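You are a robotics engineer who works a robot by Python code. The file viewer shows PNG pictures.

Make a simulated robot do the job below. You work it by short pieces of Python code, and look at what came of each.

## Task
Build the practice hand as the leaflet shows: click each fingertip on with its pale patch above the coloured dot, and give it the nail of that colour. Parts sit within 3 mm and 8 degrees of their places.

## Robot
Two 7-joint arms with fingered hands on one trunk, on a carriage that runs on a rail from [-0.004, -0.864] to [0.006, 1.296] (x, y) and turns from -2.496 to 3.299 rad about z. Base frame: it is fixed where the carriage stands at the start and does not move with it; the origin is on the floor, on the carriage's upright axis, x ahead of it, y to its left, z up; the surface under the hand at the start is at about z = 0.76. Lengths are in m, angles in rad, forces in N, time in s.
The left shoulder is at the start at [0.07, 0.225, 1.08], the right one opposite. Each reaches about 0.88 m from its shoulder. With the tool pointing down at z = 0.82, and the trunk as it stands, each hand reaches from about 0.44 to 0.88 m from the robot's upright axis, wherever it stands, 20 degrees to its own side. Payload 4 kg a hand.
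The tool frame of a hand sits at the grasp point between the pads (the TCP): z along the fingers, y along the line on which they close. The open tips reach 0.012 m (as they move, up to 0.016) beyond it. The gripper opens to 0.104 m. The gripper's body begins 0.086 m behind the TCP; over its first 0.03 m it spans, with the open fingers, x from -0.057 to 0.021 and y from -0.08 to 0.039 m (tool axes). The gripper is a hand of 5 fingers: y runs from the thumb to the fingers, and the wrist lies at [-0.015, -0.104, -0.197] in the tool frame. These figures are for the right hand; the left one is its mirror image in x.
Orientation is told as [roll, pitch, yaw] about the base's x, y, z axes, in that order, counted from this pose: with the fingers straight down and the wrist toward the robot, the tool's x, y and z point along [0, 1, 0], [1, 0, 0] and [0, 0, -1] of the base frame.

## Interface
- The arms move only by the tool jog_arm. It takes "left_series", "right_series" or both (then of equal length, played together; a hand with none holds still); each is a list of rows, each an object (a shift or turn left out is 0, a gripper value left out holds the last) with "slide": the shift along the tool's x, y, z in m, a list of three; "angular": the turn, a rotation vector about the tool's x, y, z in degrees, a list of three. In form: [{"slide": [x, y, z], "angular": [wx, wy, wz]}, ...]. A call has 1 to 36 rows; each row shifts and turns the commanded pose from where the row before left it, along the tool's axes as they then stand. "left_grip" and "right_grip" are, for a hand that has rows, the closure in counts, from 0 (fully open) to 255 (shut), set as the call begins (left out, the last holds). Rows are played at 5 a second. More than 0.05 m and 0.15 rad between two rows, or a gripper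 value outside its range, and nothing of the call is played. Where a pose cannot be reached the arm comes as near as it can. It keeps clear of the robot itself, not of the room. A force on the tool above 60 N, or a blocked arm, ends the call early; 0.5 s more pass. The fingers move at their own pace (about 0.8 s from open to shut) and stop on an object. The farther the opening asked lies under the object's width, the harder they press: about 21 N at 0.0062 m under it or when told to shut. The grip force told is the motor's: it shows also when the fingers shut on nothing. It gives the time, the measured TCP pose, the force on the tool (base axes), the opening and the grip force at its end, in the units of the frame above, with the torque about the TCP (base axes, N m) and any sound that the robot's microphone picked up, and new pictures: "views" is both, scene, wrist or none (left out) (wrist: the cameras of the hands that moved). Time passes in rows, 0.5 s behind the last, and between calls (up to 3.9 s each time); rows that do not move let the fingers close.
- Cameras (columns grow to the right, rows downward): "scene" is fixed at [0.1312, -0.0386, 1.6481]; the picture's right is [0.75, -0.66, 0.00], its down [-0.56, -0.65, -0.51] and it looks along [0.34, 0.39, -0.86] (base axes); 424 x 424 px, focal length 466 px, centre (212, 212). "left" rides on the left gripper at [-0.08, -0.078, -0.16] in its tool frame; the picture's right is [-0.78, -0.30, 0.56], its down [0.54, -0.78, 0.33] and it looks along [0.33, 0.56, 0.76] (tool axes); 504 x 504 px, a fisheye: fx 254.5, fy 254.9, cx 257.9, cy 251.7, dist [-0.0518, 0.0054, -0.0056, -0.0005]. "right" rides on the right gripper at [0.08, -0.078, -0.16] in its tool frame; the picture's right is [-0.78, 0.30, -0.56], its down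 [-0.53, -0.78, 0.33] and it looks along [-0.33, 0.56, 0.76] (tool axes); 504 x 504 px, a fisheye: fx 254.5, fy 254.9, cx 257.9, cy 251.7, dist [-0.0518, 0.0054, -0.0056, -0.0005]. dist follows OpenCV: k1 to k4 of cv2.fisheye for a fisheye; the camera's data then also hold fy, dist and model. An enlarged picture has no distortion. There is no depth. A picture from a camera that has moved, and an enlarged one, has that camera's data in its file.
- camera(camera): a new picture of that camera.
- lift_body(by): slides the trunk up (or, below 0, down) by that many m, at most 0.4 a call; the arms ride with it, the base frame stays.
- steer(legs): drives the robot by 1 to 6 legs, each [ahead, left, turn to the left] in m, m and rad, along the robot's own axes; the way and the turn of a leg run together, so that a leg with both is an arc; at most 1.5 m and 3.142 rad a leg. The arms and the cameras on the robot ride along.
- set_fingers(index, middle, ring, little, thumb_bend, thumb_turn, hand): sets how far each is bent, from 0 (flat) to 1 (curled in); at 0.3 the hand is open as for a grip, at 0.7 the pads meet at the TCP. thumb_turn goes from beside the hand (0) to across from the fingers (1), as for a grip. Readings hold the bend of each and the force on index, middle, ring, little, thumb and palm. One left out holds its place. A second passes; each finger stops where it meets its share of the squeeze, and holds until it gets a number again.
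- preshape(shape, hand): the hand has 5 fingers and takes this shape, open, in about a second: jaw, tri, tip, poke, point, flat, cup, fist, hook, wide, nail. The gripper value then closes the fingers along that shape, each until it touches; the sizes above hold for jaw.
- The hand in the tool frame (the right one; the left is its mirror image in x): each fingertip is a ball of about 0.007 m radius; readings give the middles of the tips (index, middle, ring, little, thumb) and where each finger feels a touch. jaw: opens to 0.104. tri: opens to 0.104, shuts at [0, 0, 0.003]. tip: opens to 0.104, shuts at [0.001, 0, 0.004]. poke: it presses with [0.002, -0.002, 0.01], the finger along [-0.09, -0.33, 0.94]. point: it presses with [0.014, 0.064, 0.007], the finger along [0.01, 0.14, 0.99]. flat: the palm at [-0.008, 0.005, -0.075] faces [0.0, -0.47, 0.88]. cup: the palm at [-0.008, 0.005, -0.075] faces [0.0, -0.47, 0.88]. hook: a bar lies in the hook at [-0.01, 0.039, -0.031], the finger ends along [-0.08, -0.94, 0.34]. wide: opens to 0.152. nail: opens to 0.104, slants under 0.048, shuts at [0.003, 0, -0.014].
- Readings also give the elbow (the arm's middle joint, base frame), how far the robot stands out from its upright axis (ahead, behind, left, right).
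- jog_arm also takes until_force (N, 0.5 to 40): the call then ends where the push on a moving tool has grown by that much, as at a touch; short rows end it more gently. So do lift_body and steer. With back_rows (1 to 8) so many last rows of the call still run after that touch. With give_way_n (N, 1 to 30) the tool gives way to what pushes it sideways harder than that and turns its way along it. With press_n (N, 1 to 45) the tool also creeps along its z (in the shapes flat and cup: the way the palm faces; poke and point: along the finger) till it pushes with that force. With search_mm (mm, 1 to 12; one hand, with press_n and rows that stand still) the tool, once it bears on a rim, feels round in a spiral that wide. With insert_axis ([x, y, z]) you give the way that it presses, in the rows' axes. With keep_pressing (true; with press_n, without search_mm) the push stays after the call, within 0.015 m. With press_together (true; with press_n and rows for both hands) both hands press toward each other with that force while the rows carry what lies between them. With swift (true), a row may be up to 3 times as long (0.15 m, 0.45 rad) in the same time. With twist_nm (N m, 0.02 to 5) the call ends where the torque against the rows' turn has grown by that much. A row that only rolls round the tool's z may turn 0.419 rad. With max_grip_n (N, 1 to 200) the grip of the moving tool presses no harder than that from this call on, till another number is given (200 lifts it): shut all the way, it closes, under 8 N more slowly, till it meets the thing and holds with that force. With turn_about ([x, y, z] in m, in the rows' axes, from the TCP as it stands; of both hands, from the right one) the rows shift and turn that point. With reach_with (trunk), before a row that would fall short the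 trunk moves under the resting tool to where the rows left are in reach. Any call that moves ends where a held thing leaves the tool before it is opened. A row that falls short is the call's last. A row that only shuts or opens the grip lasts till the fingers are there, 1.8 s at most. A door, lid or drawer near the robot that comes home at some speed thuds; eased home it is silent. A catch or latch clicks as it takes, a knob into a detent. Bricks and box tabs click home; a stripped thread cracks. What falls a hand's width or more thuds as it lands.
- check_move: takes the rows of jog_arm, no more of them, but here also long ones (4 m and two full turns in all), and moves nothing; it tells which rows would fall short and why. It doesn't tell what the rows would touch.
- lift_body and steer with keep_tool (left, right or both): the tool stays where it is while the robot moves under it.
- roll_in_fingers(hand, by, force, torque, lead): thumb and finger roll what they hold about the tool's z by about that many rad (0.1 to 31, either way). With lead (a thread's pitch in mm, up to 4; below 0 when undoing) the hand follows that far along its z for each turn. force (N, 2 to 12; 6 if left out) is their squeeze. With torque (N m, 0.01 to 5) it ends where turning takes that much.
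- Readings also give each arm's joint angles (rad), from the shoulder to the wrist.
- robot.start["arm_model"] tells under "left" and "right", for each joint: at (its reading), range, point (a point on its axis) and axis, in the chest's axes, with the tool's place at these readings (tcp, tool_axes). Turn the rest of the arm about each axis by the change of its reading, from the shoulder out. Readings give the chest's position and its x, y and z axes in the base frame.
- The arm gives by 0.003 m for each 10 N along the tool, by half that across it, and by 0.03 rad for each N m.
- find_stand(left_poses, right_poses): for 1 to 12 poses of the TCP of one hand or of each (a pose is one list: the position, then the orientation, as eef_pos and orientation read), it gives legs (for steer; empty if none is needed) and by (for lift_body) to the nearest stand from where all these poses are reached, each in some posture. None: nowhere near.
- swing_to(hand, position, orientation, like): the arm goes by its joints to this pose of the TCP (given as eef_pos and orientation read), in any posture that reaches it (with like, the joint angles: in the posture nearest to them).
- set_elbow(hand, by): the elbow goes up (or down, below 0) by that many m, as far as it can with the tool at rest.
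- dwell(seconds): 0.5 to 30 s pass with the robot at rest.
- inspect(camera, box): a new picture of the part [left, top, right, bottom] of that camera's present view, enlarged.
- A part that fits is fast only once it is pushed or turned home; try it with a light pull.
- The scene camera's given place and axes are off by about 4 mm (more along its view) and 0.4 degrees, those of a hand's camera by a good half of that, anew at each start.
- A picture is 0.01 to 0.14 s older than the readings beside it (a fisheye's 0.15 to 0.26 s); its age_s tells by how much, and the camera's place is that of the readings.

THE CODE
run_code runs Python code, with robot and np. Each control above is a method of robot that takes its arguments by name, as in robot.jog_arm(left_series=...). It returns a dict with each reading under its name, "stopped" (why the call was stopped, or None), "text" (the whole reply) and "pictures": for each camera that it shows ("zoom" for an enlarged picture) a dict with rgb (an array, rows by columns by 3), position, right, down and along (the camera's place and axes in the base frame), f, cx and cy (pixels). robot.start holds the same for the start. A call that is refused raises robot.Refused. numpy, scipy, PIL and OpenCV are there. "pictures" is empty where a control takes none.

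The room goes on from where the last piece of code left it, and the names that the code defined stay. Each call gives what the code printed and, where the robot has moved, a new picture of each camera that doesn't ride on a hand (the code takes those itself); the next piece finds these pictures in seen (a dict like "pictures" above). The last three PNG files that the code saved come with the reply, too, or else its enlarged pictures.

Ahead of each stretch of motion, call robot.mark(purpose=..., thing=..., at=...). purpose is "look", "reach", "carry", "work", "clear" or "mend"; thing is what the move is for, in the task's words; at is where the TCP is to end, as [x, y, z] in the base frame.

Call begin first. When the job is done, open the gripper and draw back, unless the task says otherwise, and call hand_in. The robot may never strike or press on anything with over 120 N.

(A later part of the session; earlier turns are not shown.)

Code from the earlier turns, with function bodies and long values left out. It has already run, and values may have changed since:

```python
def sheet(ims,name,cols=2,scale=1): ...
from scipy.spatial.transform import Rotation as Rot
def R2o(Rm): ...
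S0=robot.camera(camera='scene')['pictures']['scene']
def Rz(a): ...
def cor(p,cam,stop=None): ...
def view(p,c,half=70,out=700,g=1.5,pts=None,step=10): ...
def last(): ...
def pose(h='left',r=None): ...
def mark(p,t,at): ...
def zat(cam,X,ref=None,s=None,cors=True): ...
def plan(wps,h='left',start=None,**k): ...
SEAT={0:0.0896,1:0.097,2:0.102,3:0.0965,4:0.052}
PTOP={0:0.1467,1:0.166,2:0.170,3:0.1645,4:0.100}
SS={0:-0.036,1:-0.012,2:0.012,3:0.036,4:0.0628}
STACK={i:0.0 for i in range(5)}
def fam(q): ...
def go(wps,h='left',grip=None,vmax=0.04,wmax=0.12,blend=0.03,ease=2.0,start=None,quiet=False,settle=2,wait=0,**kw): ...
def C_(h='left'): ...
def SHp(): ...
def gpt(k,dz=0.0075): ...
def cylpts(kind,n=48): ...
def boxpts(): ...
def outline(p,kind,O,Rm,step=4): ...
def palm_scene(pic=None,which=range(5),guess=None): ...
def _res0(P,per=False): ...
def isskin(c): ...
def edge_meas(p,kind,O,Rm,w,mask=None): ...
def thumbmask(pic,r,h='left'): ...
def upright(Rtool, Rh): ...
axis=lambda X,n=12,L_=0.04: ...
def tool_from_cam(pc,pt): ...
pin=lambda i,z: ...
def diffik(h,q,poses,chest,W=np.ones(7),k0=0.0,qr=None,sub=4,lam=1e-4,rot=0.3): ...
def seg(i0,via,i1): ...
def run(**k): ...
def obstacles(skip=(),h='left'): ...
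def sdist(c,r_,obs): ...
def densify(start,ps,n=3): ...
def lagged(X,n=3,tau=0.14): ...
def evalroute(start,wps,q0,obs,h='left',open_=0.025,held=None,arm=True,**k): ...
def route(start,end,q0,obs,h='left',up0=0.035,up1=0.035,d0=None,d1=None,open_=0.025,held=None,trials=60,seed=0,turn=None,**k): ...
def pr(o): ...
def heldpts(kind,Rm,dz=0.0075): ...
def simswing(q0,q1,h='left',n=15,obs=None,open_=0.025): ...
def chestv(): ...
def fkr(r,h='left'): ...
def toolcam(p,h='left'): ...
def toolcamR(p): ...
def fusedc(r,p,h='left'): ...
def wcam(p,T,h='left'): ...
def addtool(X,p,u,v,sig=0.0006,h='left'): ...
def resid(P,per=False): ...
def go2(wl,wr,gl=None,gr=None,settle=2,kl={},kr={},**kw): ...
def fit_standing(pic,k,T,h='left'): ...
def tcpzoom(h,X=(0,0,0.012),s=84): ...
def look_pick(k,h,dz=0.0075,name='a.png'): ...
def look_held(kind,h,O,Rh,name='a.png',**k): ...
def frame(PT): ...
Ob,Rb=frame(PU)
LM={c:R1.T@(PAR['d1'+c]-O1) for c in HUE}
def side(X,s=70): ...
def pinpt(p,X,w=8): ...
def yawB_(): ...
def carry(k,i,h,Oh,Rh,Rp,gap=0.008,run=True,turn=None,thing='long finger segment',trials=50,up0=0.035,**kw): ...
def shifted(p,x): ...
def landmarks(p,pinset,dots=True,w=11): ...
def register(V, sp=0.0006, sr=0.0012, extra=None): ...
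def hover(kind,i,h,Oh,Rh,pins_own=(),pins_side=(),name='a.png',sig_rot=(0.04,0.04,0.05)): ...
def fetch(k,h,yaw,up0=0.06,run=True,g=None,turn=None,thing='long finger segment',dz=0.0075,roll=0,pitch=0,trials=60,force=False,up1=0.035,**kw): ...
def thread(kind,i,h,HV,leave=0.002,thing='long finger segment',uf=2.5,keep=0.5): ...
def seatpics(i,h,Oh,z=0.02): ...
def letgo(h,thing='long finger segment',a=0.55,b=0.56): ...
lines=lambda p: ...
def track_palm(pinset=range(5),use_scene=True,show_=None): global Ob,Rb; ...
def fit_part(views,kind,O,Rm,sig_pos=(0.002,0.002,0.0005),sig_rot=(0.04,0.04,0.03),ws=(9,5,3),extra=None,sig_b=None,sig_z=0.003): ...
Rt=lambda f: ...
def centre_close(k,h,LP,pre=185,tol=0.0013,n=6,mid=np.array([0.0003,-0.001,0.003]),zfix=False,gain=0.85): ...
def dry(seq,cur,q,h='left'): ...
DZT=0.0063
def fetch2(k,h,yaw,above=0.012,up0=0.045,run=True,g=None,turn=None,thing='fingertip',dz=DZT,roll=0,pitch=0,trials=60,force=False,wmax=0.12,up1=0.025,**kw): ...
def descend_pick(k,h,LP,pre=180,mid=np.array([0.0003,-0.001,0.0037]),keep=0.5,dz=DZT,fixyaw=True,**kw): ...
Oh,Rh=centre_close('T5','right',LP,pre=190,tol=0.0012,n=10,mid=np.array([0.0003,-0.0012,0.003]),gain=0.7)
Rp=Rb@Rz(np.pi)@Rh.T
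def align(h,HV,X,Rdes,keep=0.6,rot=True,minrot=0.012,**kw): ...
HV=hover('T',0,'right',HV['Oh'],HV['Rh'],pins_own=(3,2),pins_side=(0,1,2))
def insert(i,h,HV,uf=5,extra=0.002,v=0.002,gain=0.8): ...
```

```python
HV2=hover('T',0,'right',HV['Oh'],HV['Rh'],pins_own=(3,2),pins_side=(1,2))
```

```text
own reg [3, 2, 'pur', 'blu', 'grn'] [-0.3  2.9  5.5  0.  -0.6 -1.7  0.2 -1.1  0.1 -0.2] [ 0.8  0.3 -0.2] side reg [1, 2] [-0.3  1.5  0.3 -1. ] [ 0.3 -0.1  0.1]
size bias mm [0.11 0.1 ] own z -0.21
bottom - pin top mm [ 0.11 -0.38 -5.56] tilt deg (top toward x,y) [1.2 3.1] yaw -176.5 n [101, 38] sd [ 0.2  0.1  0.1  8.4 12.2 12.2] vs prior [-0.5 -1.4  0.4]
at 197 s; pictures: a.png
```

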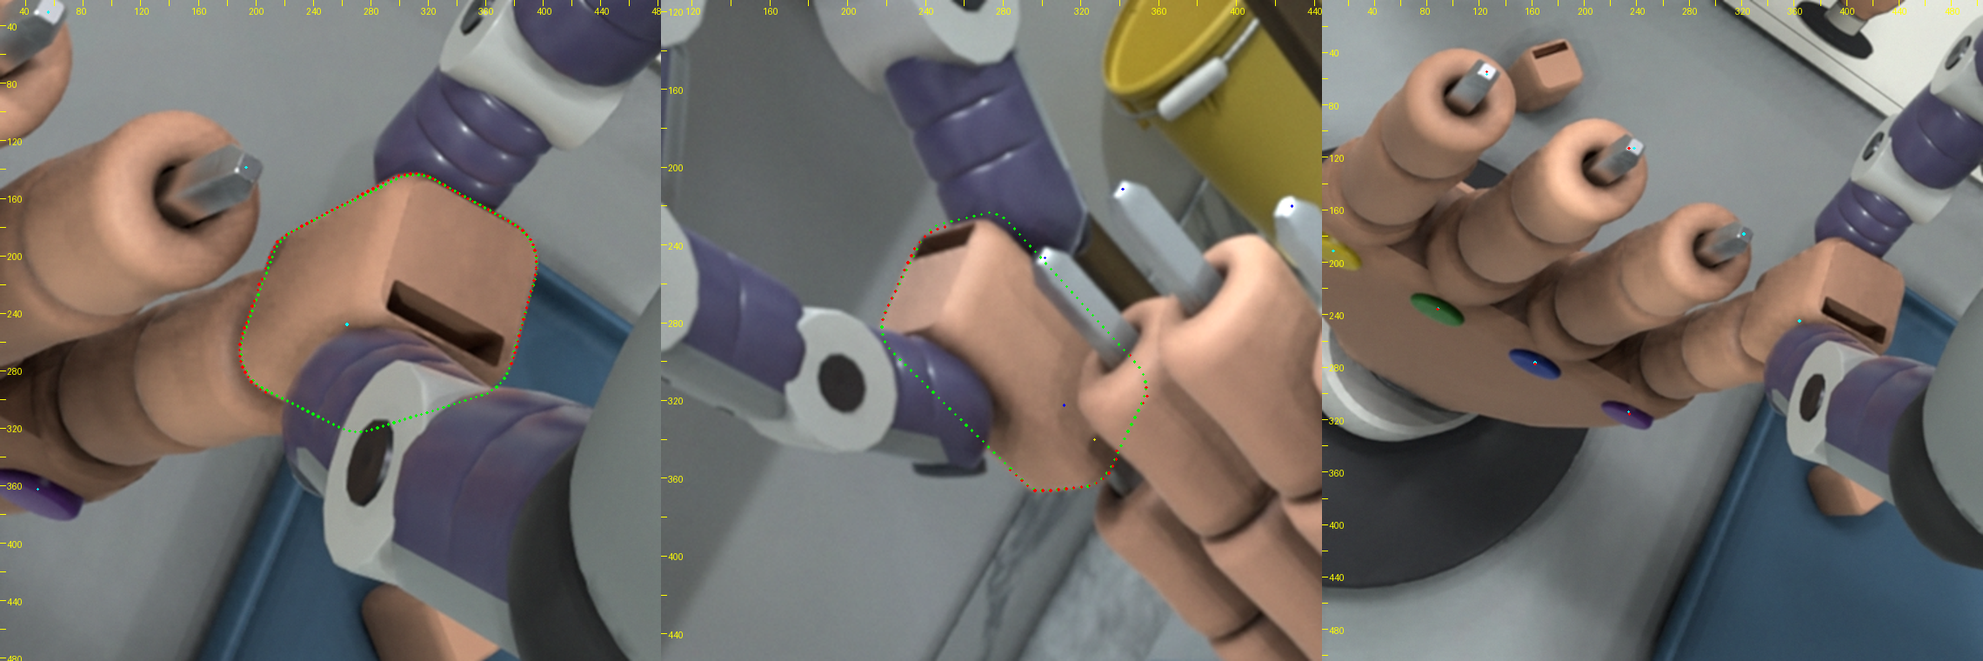

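```python
Cc=C_('right');print(Cc[0]);P1=Cc[0]+[-0.0005,-0.0007,-0.001]
r=go([(P1,Cc[1]),(P1-[0,0,0.012],Cc[1])],'right',vmax=0.0015,blend=0,ease=0.01,settle=0,until_force=10.5,max_grip_n=14)
print([l for l in r['text'].split('\n') if not l.startswith(('left_','right_'))])
HV2=hover('T',0,'right',HV2['Oh'],HV2['Rh'],pins_own=(3,2),pins_side=(1,2))
```

```text
[0.4482 0.391  0.9775]
t 199.7 stop stopped in row 9 (right hand): the force on the tool changed by as much as was asked; the commanded pose now lies on the row's line, as far along as the tool got pos [0.4482, 0.3915, 0.9713] ori [0.002, 0.028, 0.039] F [-0.1, 0.0, 5.4] T [0.01, -0.03, -0.02] w 0.0142 14.2
  ff [12.5, 0.0, 0.0, 0.1, 12.8, 0.0] bend [0.66, 1.0, 1.0, 1.0, 0.64, 1.0] q [1.812, -0.026, -1.679, 1.796, -1.963, 1.541, -1.33] elbow [0.3992, 0.0586, 1.2217] chest 1.1416
  tips [[0.0003, 0.0117, 0.0044], [-0.0081, -0.0019, -0.0587], [-0.0251, -0.0038, -0.0649], [-0.0368, -0.0044, -0.0712], [0.0013, -0.0146, 0.0027]]
   right_touch [[0.0015, 0.0079, 0.0036], None, None, None, [0.0005, -0.0089, 0.002]]
   heard snap
  err mm [0.47 1.24 6.79] deg [ 0.03 -0.37  0.09]
['time: 199.7', "right joints allow a turn about the tool's z of: [1.222, -1.222]", 'trunk travel left (down, up): [-0.635, 0.305]', 'robot x, y, heading: [0.0025, 0.2573, -0.001]', 'stands out: [0.712, 0.228, 1.261, 1.34]', 'chest position: [-0.0003, 0.255, 1.1416]', 'chest axes: [[1.0, -0.0015, 0.0006], [0.0015, 1.0, 0.0002], [-0.0006, -0.0002, 1.0]]', 'heard: snap', "stopped in row 9 (right hand): the force on the tool changed by as much as was asked; the commanded pose now lies on the row's line, as far along as the tool got"]
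own reg [3, 2, 'pur', 'blu', 'grn'] [ 1.1  3.2  0.6  0.5 -1.  -3.8 -0.7 -2.7 -1.1 -1.3] [ 0.5 -0.6 -0.3] side reg [1, 2] [-0.5  2.7  0.7 -0.8] [-0.2  0.3 -0.1]
size bias mm [0.21 0.08] own z 0.64
bottom - pin top mm [ -0.61  -1.2  -12.21] tilt deg (top toward x,y) [-0.8  2.7] yaw -177.7 n [82, 38] sd [ 0.1  0.2  0.1  7.6  9.8 13. ] vs prior [-0.1  0.1 -0.1]
at 200 s; pictures: scene, a.png
```

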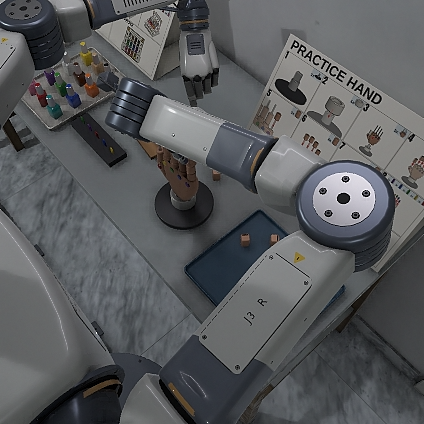

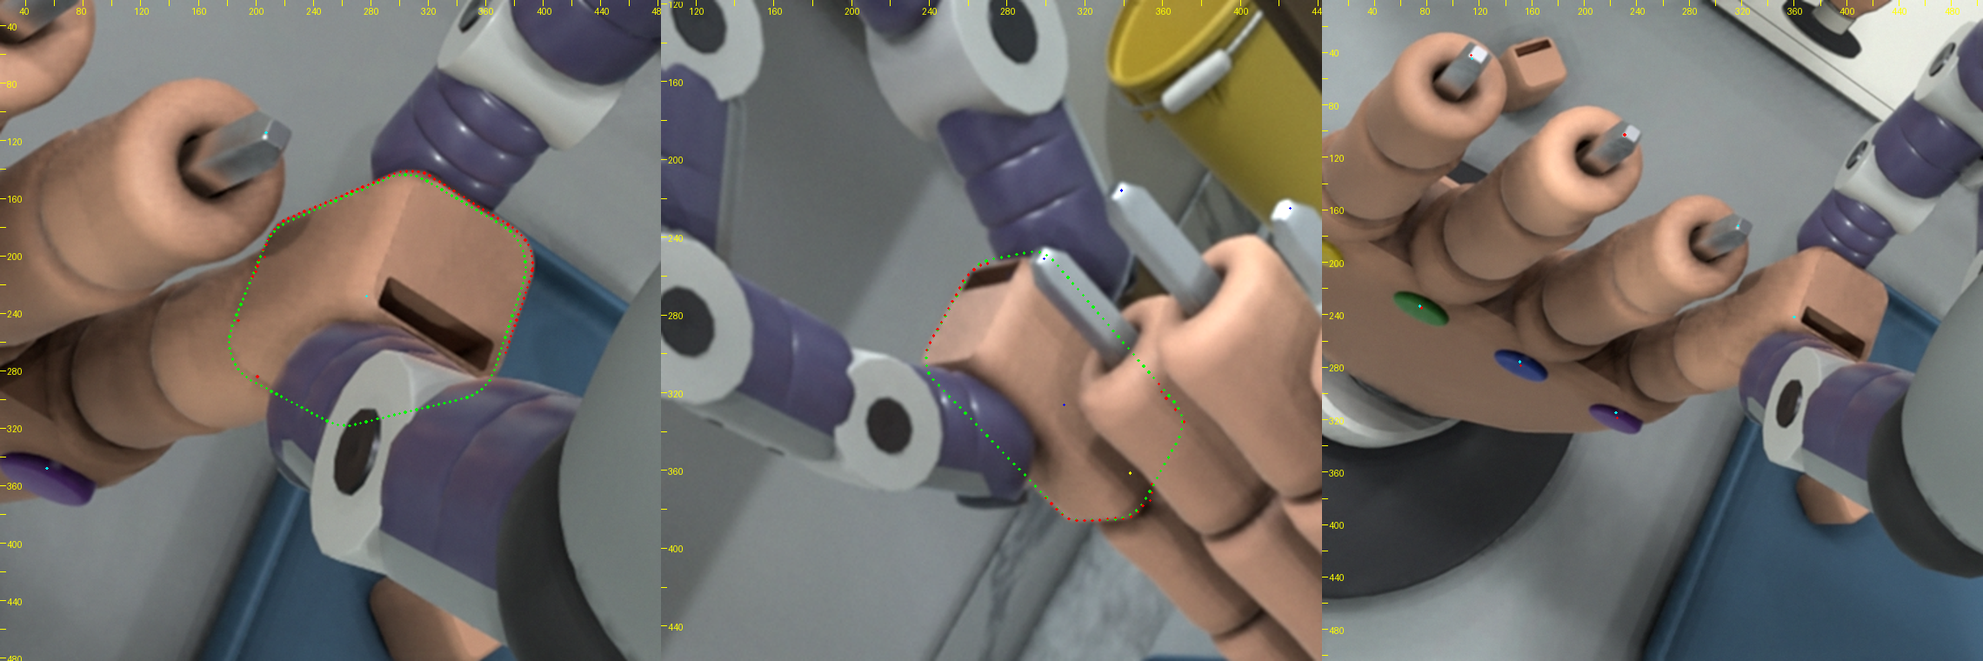

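```python
Cc=C_('right');print(Cc[0],pose('right')[0])
r=go([(Cc[0]+[0,0,0.004],Cc[1])],'right',vmax=0.002,blend=0,ease=0.01,settle=3)
HV3=hover('T',0,'right',HV2['Oh'],HV2['Rh'],pins_own=(3,2),pins_side=(1,2))
```

```text
[0.4479 0.3904 0.9699] [0.4482 0.3915 0.9713]
t 201.0 stop None pos [0.4485, 0.3913, 0.972] ori [0.0, 0.03, 0.039] F [0.1, 0.3, -3.7] T [-0.02, -0.05, 0.01] w 0.0133 13.7
  ff [11.9, 0.0, 0.0, 0.1, 11.6, 0.0] bend [0.66, 1.0, 1.0, 1.0, 0.64, 1.0] q [1.815, -0.026, -1.676, 1.794, -1.96, 1.543, -1.333] elbow [0.401, 0.0602, 1.2189] chest 1.1394
  tips [[0.0003, 0.0117, 0.0044], [-0.0081, -0.0019, -0.0587], [-0.0251, -0.0038, -0.0649], [-0.0368, -0.0044, -0.0712], [0.0013, -0.0146, 0.0027]]
   right_mean force [0.13, 0.79, -3.1]
   right_touch [[0.0008, 0.0084, 0.0042], None, None, None, [0.0017, -0.0097, 0.002]]
  err mm [ 0.57  0.85 -1.92] deg [-0.1  -0.23  0.04]
own reg [3, 2, 'pur', 'blu', 'grn'] [ 3.8  7.7  8.   6.8 -1.1 -0.8 -0.2 -0.5 -0.3 -0.1] [ 0.6 -0.3 -0.2] side reg [1, 2] [ 0.8  0.7 -0.7 -2.2] [-0.3  0.1  0.2]
size bias mm [0.09 0.08] own z 0.04
bottom - pin top mm [  0.63   0.16 -11.41] tilt deg (top toward x,y) [-1.9  1.9] yaw -178.3 n [85, 38] sd [ 0.1  0.2  0.1 14.1  8.6 14.1] vs prior [ 0.3  0.8 -0.2]
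at 201 s; pictures: scene, a.png
```

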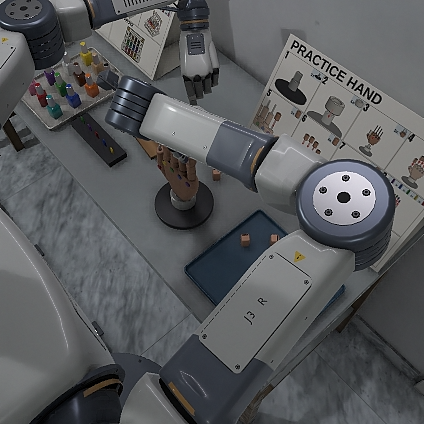

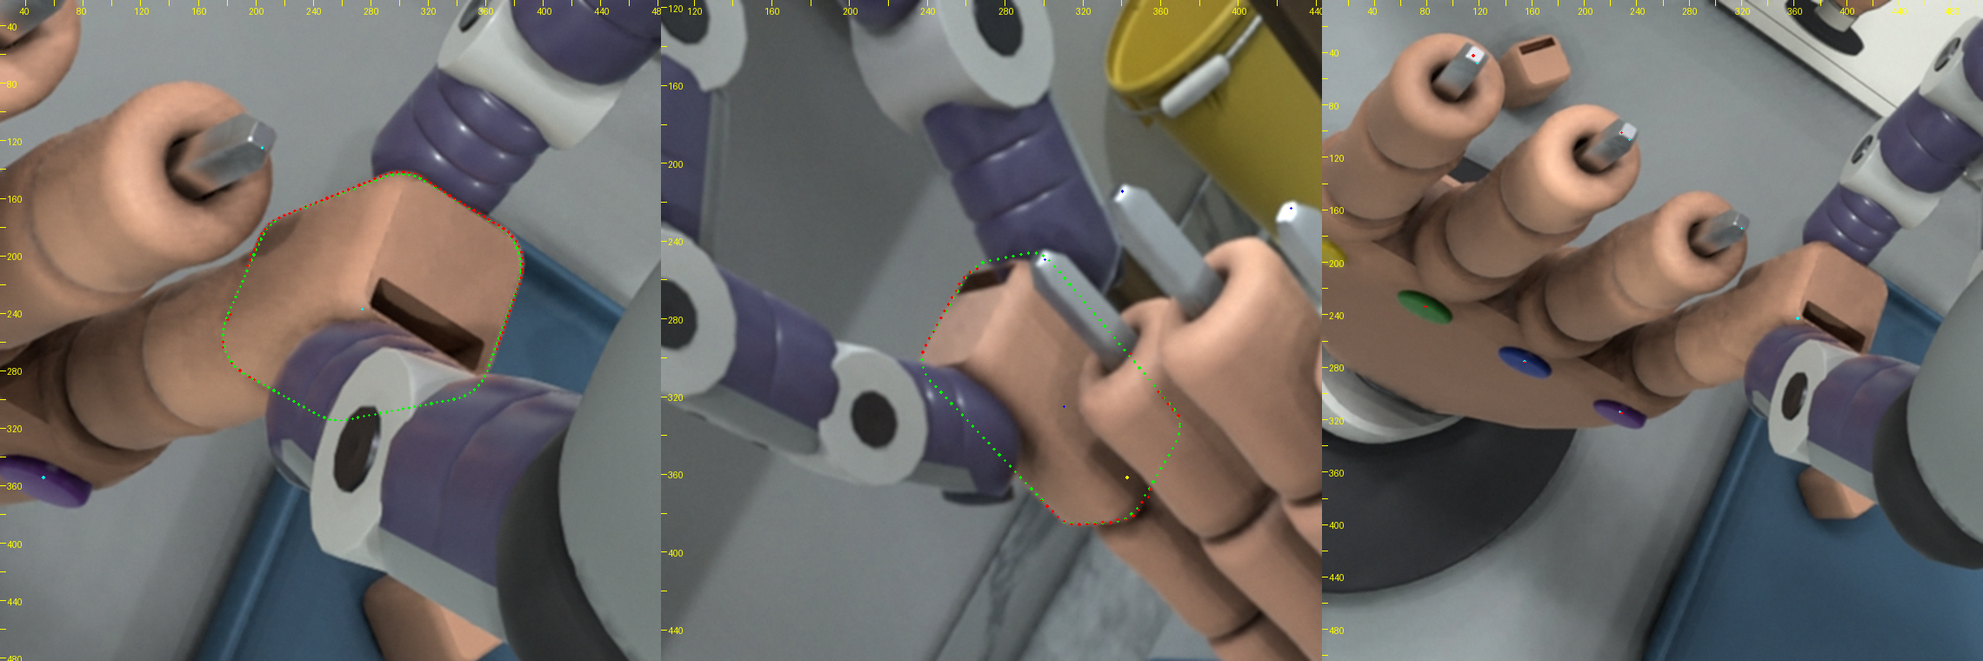

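```python
TIPS={0};STACK[0]=PTOP[0]-SEAT[0]-0.0114+0.027
_obst0=obstacles
def obstacles(skip=(),h='left'):
    c,r_,nm=_obst0(skip,h);ex_=[]
    for i in TIPS:
        if 'tip%d'%i in skip: continue
        for sx in(-1,1):
            for sy in(-1,1):
                for z in(0.0045,0.013,0.0225): ex_.append((Ob+Rb@np.array([sx*0.0045,SS[i]+sy*0.0045,SEAT[i]+STACK[i]-z]),0.0047,'tip%d'%i))
    for n,X in NPUT.items(): ex_+=[(X-[0,0,0.005],0.006,n)]
    if not ex_: return c,r_,nm
    return np.r_[c,[e[0] for e in ex_]],np.r_[r_,[e[1] for e in ex_]],nm+[e[2] for e in ex_]
NPUT={}
w=fetch2('T3','right',-127.6,run=False,up0=0.03)
rows,ps_=plan(w,'right',start=C_('right'),vmax=0.04,wmax=0.12,blend=0.03,ease=3)
print(robot.check_move(right_series=rows)['text'][:300])
print(np.round(np.array(diffik('right',last()['right_joint angles'],ps_,chestv(),sub=2))[::2],2))
```

```text
n 24 len 0.28 slack 1.9 hand (np.float64(13.1), 'tip0', 45, 5.0) arm (np.float64(36.5), 'tip0') qm 0.00 err 0.000 elbow [0.4  0.08 1.09] q [ 1.42 -0.08 -1.82  1.11 -1.41  1.91  0.3 ] [[0.448, 0.39, 1.006], [0.439, 0.313, 0.927], [0.48, 0.265, 0.863], [0.48, 0.265, 0.801]]
every row is in reach
right fingertips at the last pose, as now bent (base frame): [[0.473, 0.255, 0.797], [0.475, 0.272, 0.86], [0.462, 0.284, 0.866], [0.453, 0.292, 0.872], [0.489, 0.276, 0.799]]
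[[ 1.82 -0.03 -1.66  1.79 -1.94  1.56 -1.33]
 [ 1.86 -0.04 -1.64  1.77 -1.89  1.64 -1.24]
 [ 1.82 -0.05 -1.68  1.79 -1.86  1.74 -1.01]
 [ 1.78 -0.05 -1.72  1.79 -1.83  1.82 -0.79]
 [ 1.73 -0.04 -1.75  1.77 -1.78  1.89 -0.59]
 [ 1.69 -0.06 -1.76  1.67 -1.71  1.95 -0.43]
 [ 1.65 -0.07 -1.76  1.57 -1.65  1.99 -0.28]
 [ 1.63 -0.08 -1.78  1.47 -1.56  2.   -0.13]
 [ 1.6  -0.08 -1.78  1.38 -1.49  2.01  0.02]
 [ 1.56 -0.07 -1.78  1.28 -1.42  2.01  0.16]
 [ 1.52 -0.06 -1.77  1.19 -1.37  1.99  0.3 ]
 [ 1.43 -0.08 -1.81  1.12 -1.41  1.92  0.3 ]]
at 201 s; pictures: scene
```

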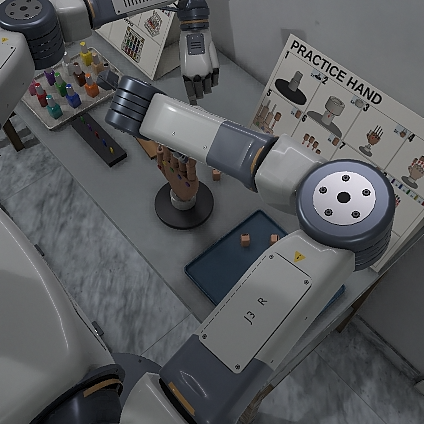

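```python
r=fetch2('T3','right',-127.6,up0=0.03,g=168,wait=3)
LP=look_pick('T3','right',dz=DZT)
ps=side(Ob+Rb@LM[1]+[0,0,-0.02],90);p=cor(zat('scene',np.r_[Ob[:2],0.945],ref=S0,s=70),'scene');sheet([view(ps,(252,252),252,700),view(p,(212,212),212,700)],'b.png',2,1)
```

```text
n 24 len 0.28 slack 1.9 hand (np.float64(13.1), 'tip0', 45, 5.0) arm (np.float64(36.5), 'tip0') qm 0.00 err 0.000 elbow [0.4  0.08 1.09] q [ 1.42 -0.08 -1.82  1.11 -1.41  1.91  0.3 ] [[0.448, 0.39, 1.006], [0.439, 0.313, 0.927], [0.48, 0.265, 0.863], [0.48, 0.265, 0.801]]
t 207.8 stop None pos [0.4796, 0.2653, 0.8004] ori [-0.004, -0.004, -2.223] F [-1.3, -0.3, -0.5] T [0.04, -0.01, -0.01] w 0.0358 0.1
  ff [0.1, 0.1, 0.0, 0.1, 0.0, 0.0] bend [0.56, 0.93, 0.95, 0.96, 0.56, 1.0] q [1.386, -0.075, -1.761, 1.101, -1.473, 1.957, 0.298] elbow [0.4026, 0.0768, 1.0731] chest 1.1396
  tips [[0.0007, 0.0238, 0.0033], [-0.008, -0.0044, -0.0476], [-0.0249, -0.0069, -0.0551], [-0.0356, -0.0081, -0.0621], [0.0005, -0.026, 0.0026]]
   right_mean force [0.23, -0.1, -0.4]
  err mm [ 0.08  0.17 -0.69] deg [-0.04  0.32  0.23]
T3 world [0.4807 0.2662 0.7645] vs map [0.7 1.1] (coarse [-0.1  0.1 -0.1] ) grasp pt in tool [ 0.0002 -0.0015  0.0149] tips mid [ 0.0006 -0.0011  0.0029] yaw 51.928128516295004
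at 208 s; pictures: scene, a.png, b.png
```

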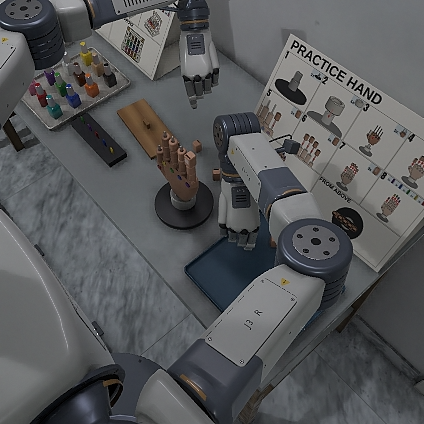

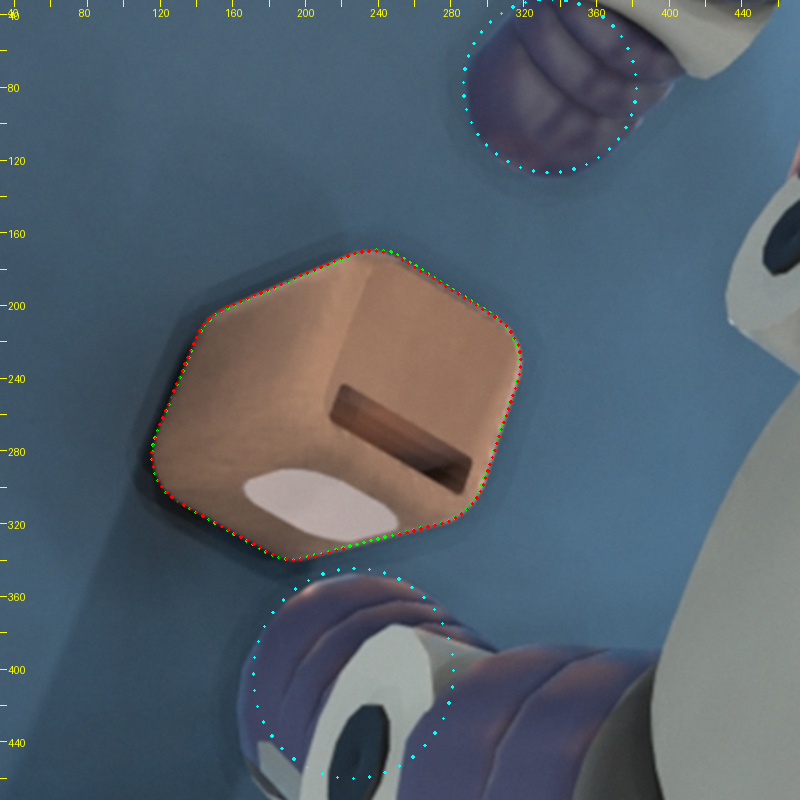

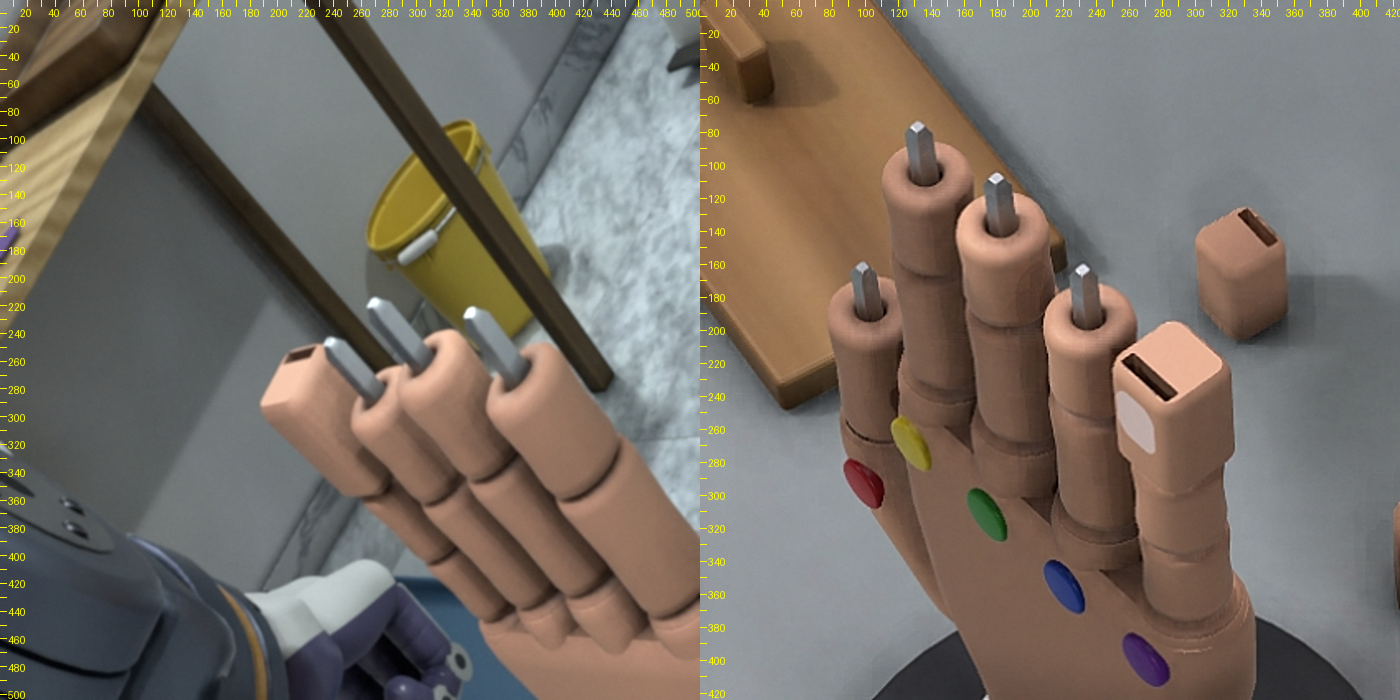

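```python
LP=descend_pick('T3','right',LP,mid=np.array([0.0007,-0.001,0.0032]),keep=0.8)
Oh,Rh=centre_close('T3','right',LP,pre=190,tol=0.0018,n=12,mid=np.array([0.0007,-0.0012,0.003]),gain=1.0)
print('patch dir in tool',Rh[:,0],'axis',Rh[:,2])
track_palm(pinset=(1,2,3,4))
```

```text
yaw error deg 0.7
t 208.6 stop None pos [0.4808, 0.2658, 0.7883] ori [-0.004, -0.006, -2.223] F [0.0, -0.3, -0.7] T [0.03, 0.01, -0.03] w 0.0276 0.0
  ff [0.0, 0.0, 0.0, 0.0, 0.0, 0.1] bend [0.59, 0.93, 0.95, 0.96, 0.6, 1.0] q [1.368, -0.086, -1.773, 1.073, -1.487, 1.941, 0.281] elbow [0.4018, 0.0769, 1.0704] chest 1.1396
  tips [[0.0012, 0.02, 0.0043], [-0.0095, -0.0039, -0.0482], [-0.0255, -0.0068, -0.0552], [-0.0356, -0.0081, -0.0621], [0.0011, -0.0215, 0.0033]]
  err mm [ 0.28  0.79 -0.95] deg [-0.13  0.39  0.23]
T3 world [0.4814 0.2658 0.7642] vs map [1.4 0.7] (coarse [0.  0.  0.1] ) grasp pt in tool [ 0.0003 -0.0006  0.0031] tips mid [ 0.0011 -0.0007  0.0038] yaw 52.91537334056323
t 210.2 stop None pos [0.4809, 0.2657, 0.7885] ori [-0.004, -0.004, -2.223] F [-0.7, -0.3, 0.2] T [0.02, -0.02, -0.05] w 0.0123 12.3
  ff [11.3, 0.0, 0.0, 0.1, 11.2, 0.0] bend [0.65, 0.97, 0.99, 1.0, 0.65, 1.0] q [1.37, -0.084, -1.773, 1.075, -1.487, 1.941, 0.281] elbow [0.4014, 0.075, 1.0692] chest 1.1396
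  tips [[0.0007, 0.014, 0.0041], [-0.0079, -0.0033, -0.0528], [-0.0249, -0.0073, -0.0609], [-0.0363, -0.0086, -0.0659], [-0.0003, -0.0134, 0.0029]]
   right_mean force [-0.11, -0.01, 0.06]
   right_touch [[-0.0004, 0.0094, 0.0031], None, None, None, [0.0001, -0.0079, 0.0031]]
held [-0.0008 -0.0015  0.0235] moved [-1.2 -0.8 -0.4] turn [ 2.4  0.5 -0.9] sd [0.0003 0.0003 0.0005 0.0079 0.012  0.0142]
patch dir in tool [-0.0215 -0.9987 -0.0452] axis [-0.0124  0.0455 -0.9989]
palm moved [-0.26 -0.5 ] [0.04 0.   0.05] pins [[-0.2, -0.6], [-0.3, -0.6], [-0.3, -0.6], [-0.3, -0.6], [-0.3, -0.6]] yaw 1.0
  res [{1: [-0.3, 0.7], 2: [0.4, -0.1], 3: [1.3, -0.1], 4: [-0.9, 0.8], 'pur': [0.3, 0.2], 'blu': [-0.0, -0.2], 'grn': [-0.1, 0.3], 'yel': [0.1, -0.2], 'red': [0.0, -0.6]}, {1: [-0.5, 0.7], 2: [0.1, -0.3], 3: [0.6, -0.4]}, {4: [2.1, 0.7]}]
at 210 s; pictures: scene, a.png, b.png
```

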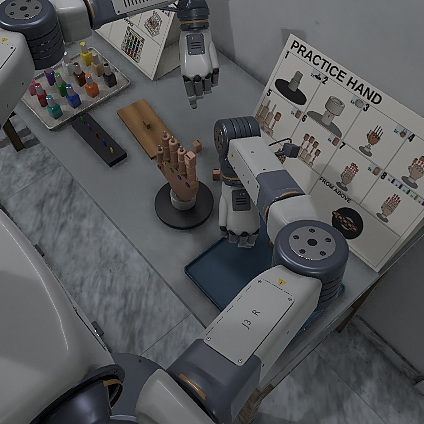

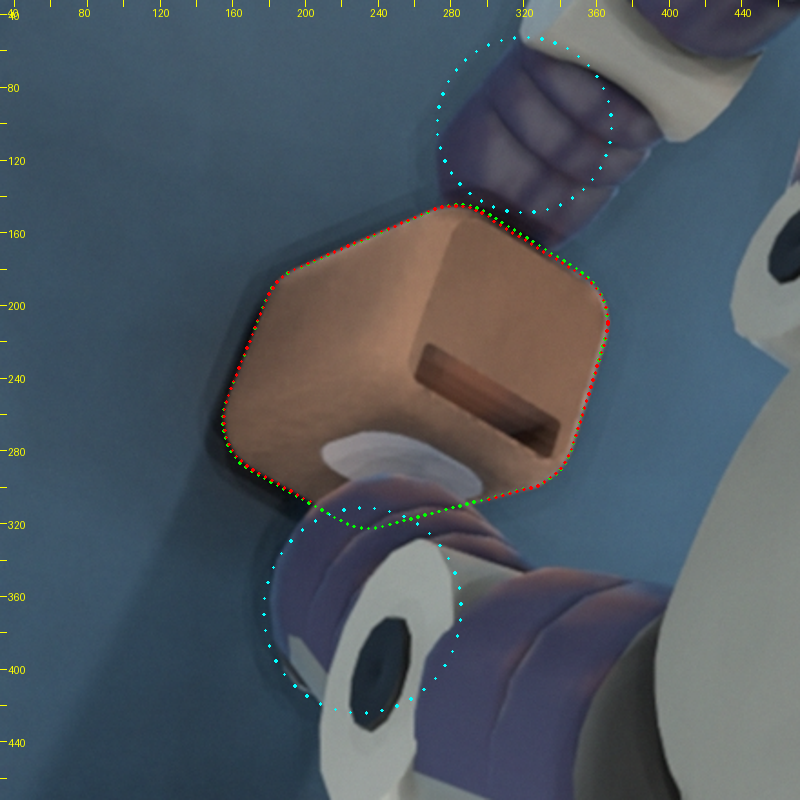

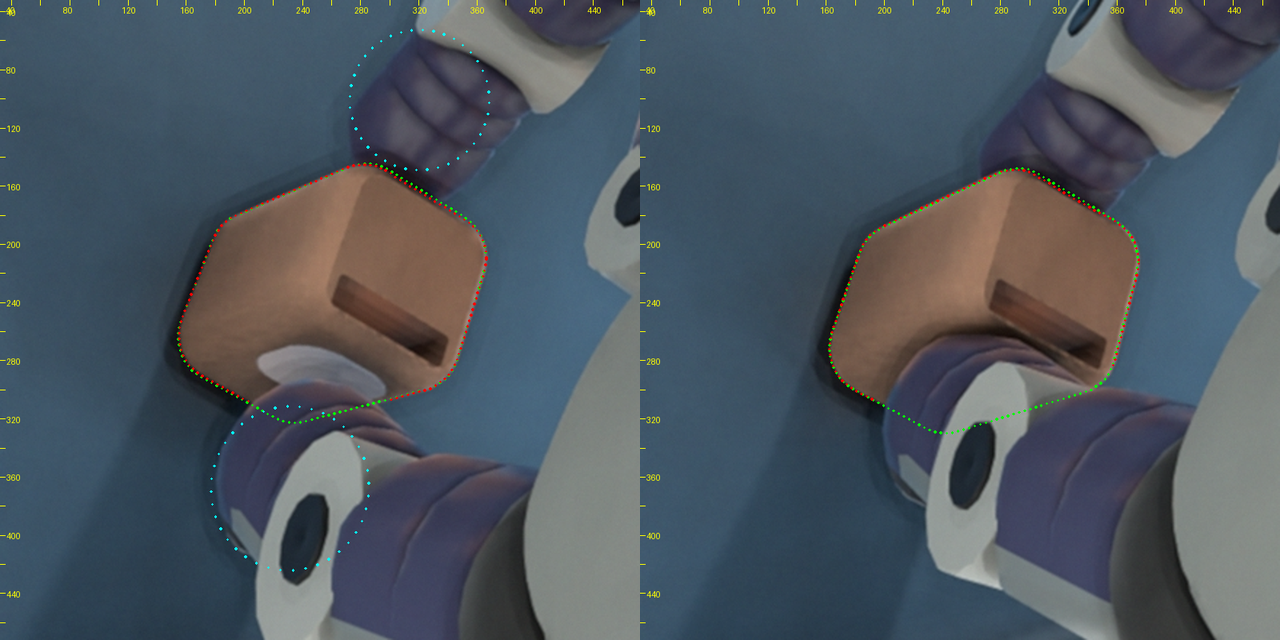

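```python
Rp=Rb@Rz(np.pi)@Rh.T;print(np.degrees(R2o(Rp)))
r=carry('T3',1,'right',Oh,Rh,Rp,gap=0.007,thing='fingertip')
HV=hover('T',1,'right',Oh,Rh,pins_own=(4,3),pins_side=(1,2,3))
```

```text
[-0.6697 -2.7776 -0.1984]
n 25 len 0.34 slack 2.3 hand (np.float64(18.8), 'tip0', 98, 21.0) arm (np.float64(35.5), 'tip0') qm 0.00 err 0.000 elbow [0.38 0.09 1.27] q [ 1.97 -0.13 -1.7   1.73 -1.88  1.54 -1.27] [[0.481, 0.265, 0.914], [0.463, 0.305, 0.985], [0.446, 0.414, 1.03], [0.446, 0.414, 1.01]]
t 215.7 stop None pos [0.4448, 0.4172, 1.0093] ori [-0.011, -0.049, 0.0] F [0.9, -0.7, -0.9] T [0.0, 0.06, 0.02] w 0.0113 11.8
  ff [11.3, 0.0, 0.1, 0.0, 11.3, 0.1] bend [0.65, 1.0, 1.0, 1.0, 0.66, 1.0] q [1.883, -0.119, -1.634, 1.728, -1.946, 1.623, -1.299] elbow [0.3923, 0.0906, 1.238] chest 1.1391
  tips [[0.0007, 0.014, 0.0041], [-0.0078, -0.0023, -0.0586], [-0.0249, -0.0046, -0.0665], [-0.0369, -0.0051, -0.0708], [0.0008, -0.0147, 0.0036]]
   right_mean force [0.02, -0.16, -0.41]
   right_touch [[0.0008, 0.0091, 0.0038], None, None, None, [0.0009, -0.0071, 0.0028]]
  err mm [-1.59  2.84 -0.33] deg [ 0.04 -0.03  0.2 ]
own reg [4, 3, 'pur', 'blu', 'grn', 'yel'] [ 0.7  0.1  1.9  2.  -1.8 -0.2 -0.8 -0.5 -0.8 -1.   0.5 -1. ] [ 1.9 -1.2  0.2] side reg [1, 2, 3] [ 2.8  2.  -5.4 -0.4 -0.2 -0.4] [-0.  -0.  -0.1]
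size bias mm [-0.12  0.07] own z 0.01
bottom - pin top mm [1.06 2.25 6.77] tilt deg (top toward x,y) [-2.3 -0.6] yaw 179.1 n [106, 65] sd [ 0.1  0.1  0.1  9.3  5.9 11.4] vs prior [-0.4  1.4  0.4]
at 216 s; pictures: scene, a.png
```

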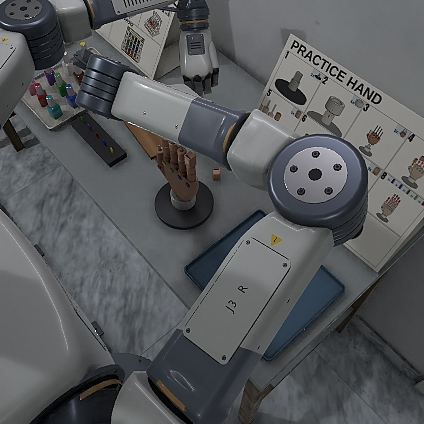

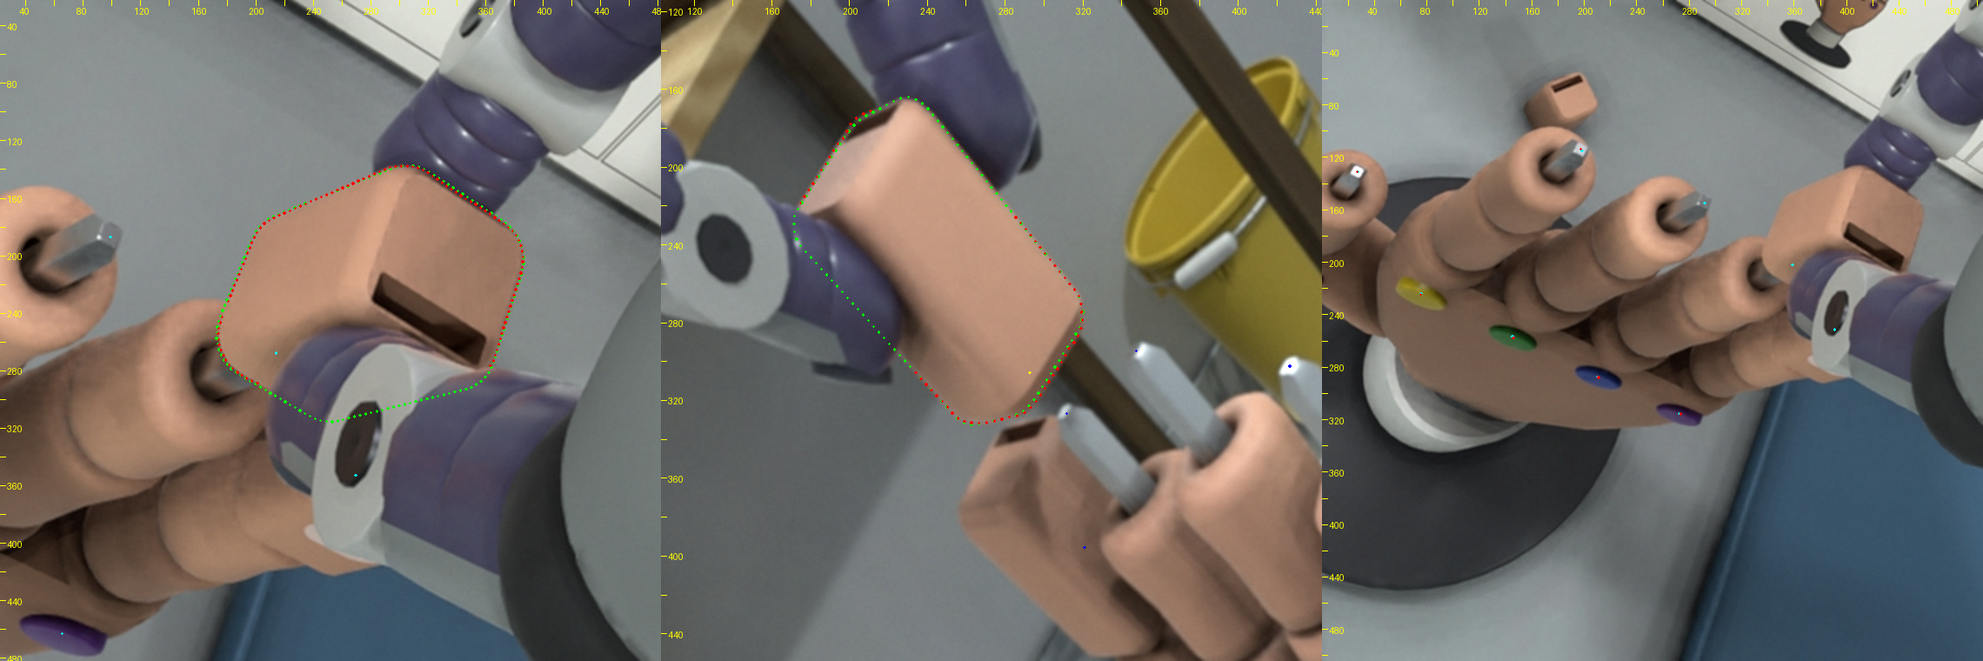

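```python
mark('work','fingertip',pose('right')[0]-[0,0,0.018])
r=align('right',HV,Ob+Rb@LM[1]+[0,0,0.0025],Rb@Rz(np.pi),keep=0.4)
HV=hover('T',1,'right',HV['Oh'],HV['Rh'],pins_own=(4,3),pins_side=(2,3))
```

```text
shift [-0.19 -2.21 -4.31] turn [0.  2.1 1.8] err [-1.6  2.8 -0.3]
t 216.8 stop None pos [0.4462, 0.4148, 1.0031] ori [-0.008, -0.011, 0.032] F [0.3, 0.4, 0.0] T [0.0, -0.01, 0.03] w 0.0114 12.2
  ff [11.3, 0.0, 0.0, 0.1, 11.3, 0.0] bend [0.65, 1.0, 1.0, 1.0, 0.66, 1.0] q [1.868, -0.099, -1.628, 1.728, -1.932, 1.593, -1.342] elbow [0.3928, 0.0847, 1.2362] chest 1.1391
  tips [[0.0007, 0.014, 0.0041], [-0.0078, -0.0023, -0.0586], [-0.0249, -0.0046, -0.0665], [-0.0369, -0.0051, -0.0708], [0.0008, -0.0147, 0.0036]]
   right_mean force [0.01, -0.2, -0.07]
   right_touch [[0.0015, 0.0088, 0.0031], None, None, None, [0.0002, -0.0079, 0.003]]
  err mm [ 0.96  0.95 -2.02] deg [0.18 0.03 0.19]
own reg [4, 3, 'pur', 'blu', 'grn', 'yel'] [-0.8  1.   1.8  0.7 -0.7 -1.1  0.2 -0.9 -0.2 -1.1  0.6 -0.6] [ 0.5 -0.1 -0.3] side reg [2, 3] [-4.2 -0.2  0.5  0.2] [-0.   0.1  0.1]
size bias mm [0.04 0.11] own z -0.59
bottom - pin top mm [-0.48  1.17  2.01] tilt deg (top toward x,y) [-1.4  0.5] yaw 179.9 n [105, 61] sd [ 0.1  0.1  0.1  6.7  6.1 12. ] vs prior [ 0.3 -0.4  0.5]
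at 217 s; pictures: scene, a.png
```

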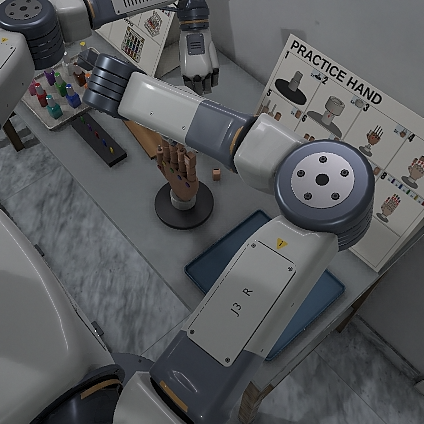

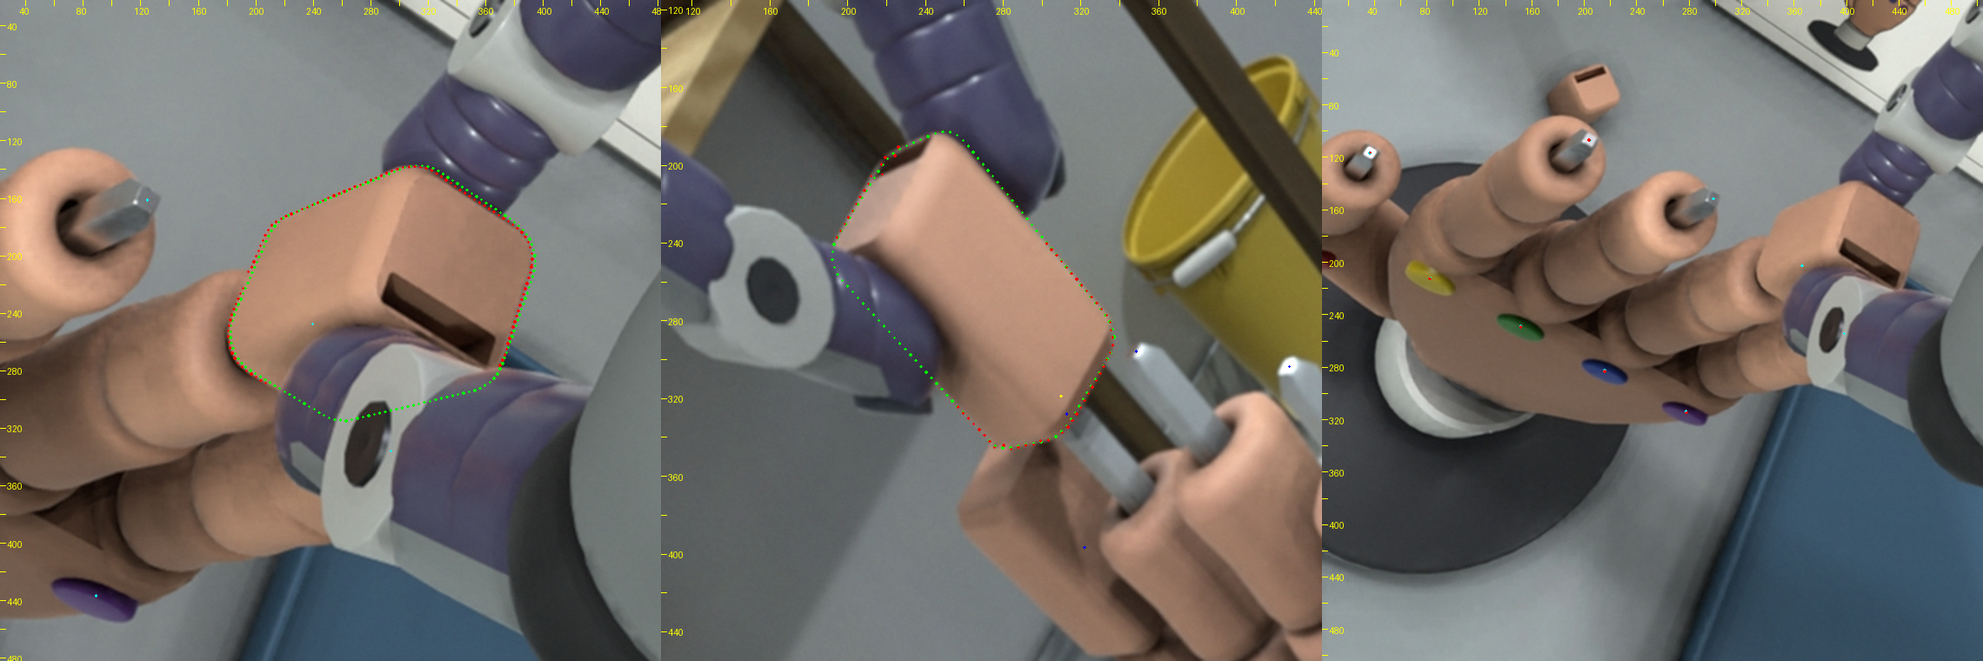

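```python
def click(i,h,HV,sh,uf=11,v=0.002):
    Cc=C_(h);d=HV['d'];Pm=pose(h)[0];P1=Cc[0]+[sh[0],sh[1],-0.001];dep=d[2]+0.0114;zs=Pm[2]-dep
    r=go([(P1,Cc[1]),(np.r_[P1[:2],zs-0.0075],Cc[1])],h,vmax=v,blend=0,ease=0.01,settle=0,until_force=uf,max_grip_n=14)
    print('seat tcp z',round(zs,4),'above seat mm',round((pose(h)[0][2]-zs)*1e3,1),'heard',r.get('heard'));return r
r=click(1,'right',HV,(0.0005,-0.0005))
HV2=hover('T',1,'right',HV['Oh'],HV['Rh'],pins_own=(4,3),pins_side=(2,3))
```

```text
t 220.0 stop stopped in row 12 (right hand): the force on the tool changed by as much as was asked; the commanded pose now lies on the row's line, as far along as the tool got pos [0.4468, 0.4134, 0.9889] ori [-0.009, -0.017, 0.03] F [0.5, -0.4, 4.7] T [0.0, -0.05, 0.05] w 0.0122 13.9
  ff [14.1, 0.2, 0.0, 0.0, 14.3, 0.0] bend [0.65, 1.0, 1.0, 1.0, 0.66, 1.0] q [1.796, -0.099, -1.613, 1.735, -2.004, 1.632, -1.342] elbow [0.4015, 0.0829, 1.2122] chest 1.1381
  tips [[0.0032, 0.0121, 0.0042], [-0.0078, -0.0023, -0.0586], [-0.0249, -0.0046, -0.0665], [-0.0369, -0.0051, -0.0708], [0.003, -0.014, 0.0031]]
   right_touch [[0.0036, 0.0088, 0.0039], None, None, None, [0.003, -0.0082, 0.0027]]
   heard snap
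  err mm [1.06 0.05 6.71] deg [ 0.14 -0.32  0.07]
seat tcp z 0.9897 above seat mm -0.8 heard snap
own reg [4, 3, 'pur', 'blu', 'grn', 'yel'] [ 1.3  0.8  7.5  5.1 -1.4 -0.5 -0.6 -0.4 -0.7 -0.7  0.4 -0.6] [ 1.  -1.2 -0.4] side reg [2, 3] [ 0.4  2.2 -2.  -0.8] [ 0.7 -0.7  0.5]
size bias mm [ 0.14 -0.16] own z -4.25
bottom - pin top mm [  1.87  -0.25 -11.22] tilt deg (top toward x,y) [-2.   1.3] yaw -177.5 n [81, 51] sd [ 0.1  0.1  0.1 11.   7.5 17.8] vs prior [1.1 0.5 2.2]
at 220 s; pictures: scene, a.png
```

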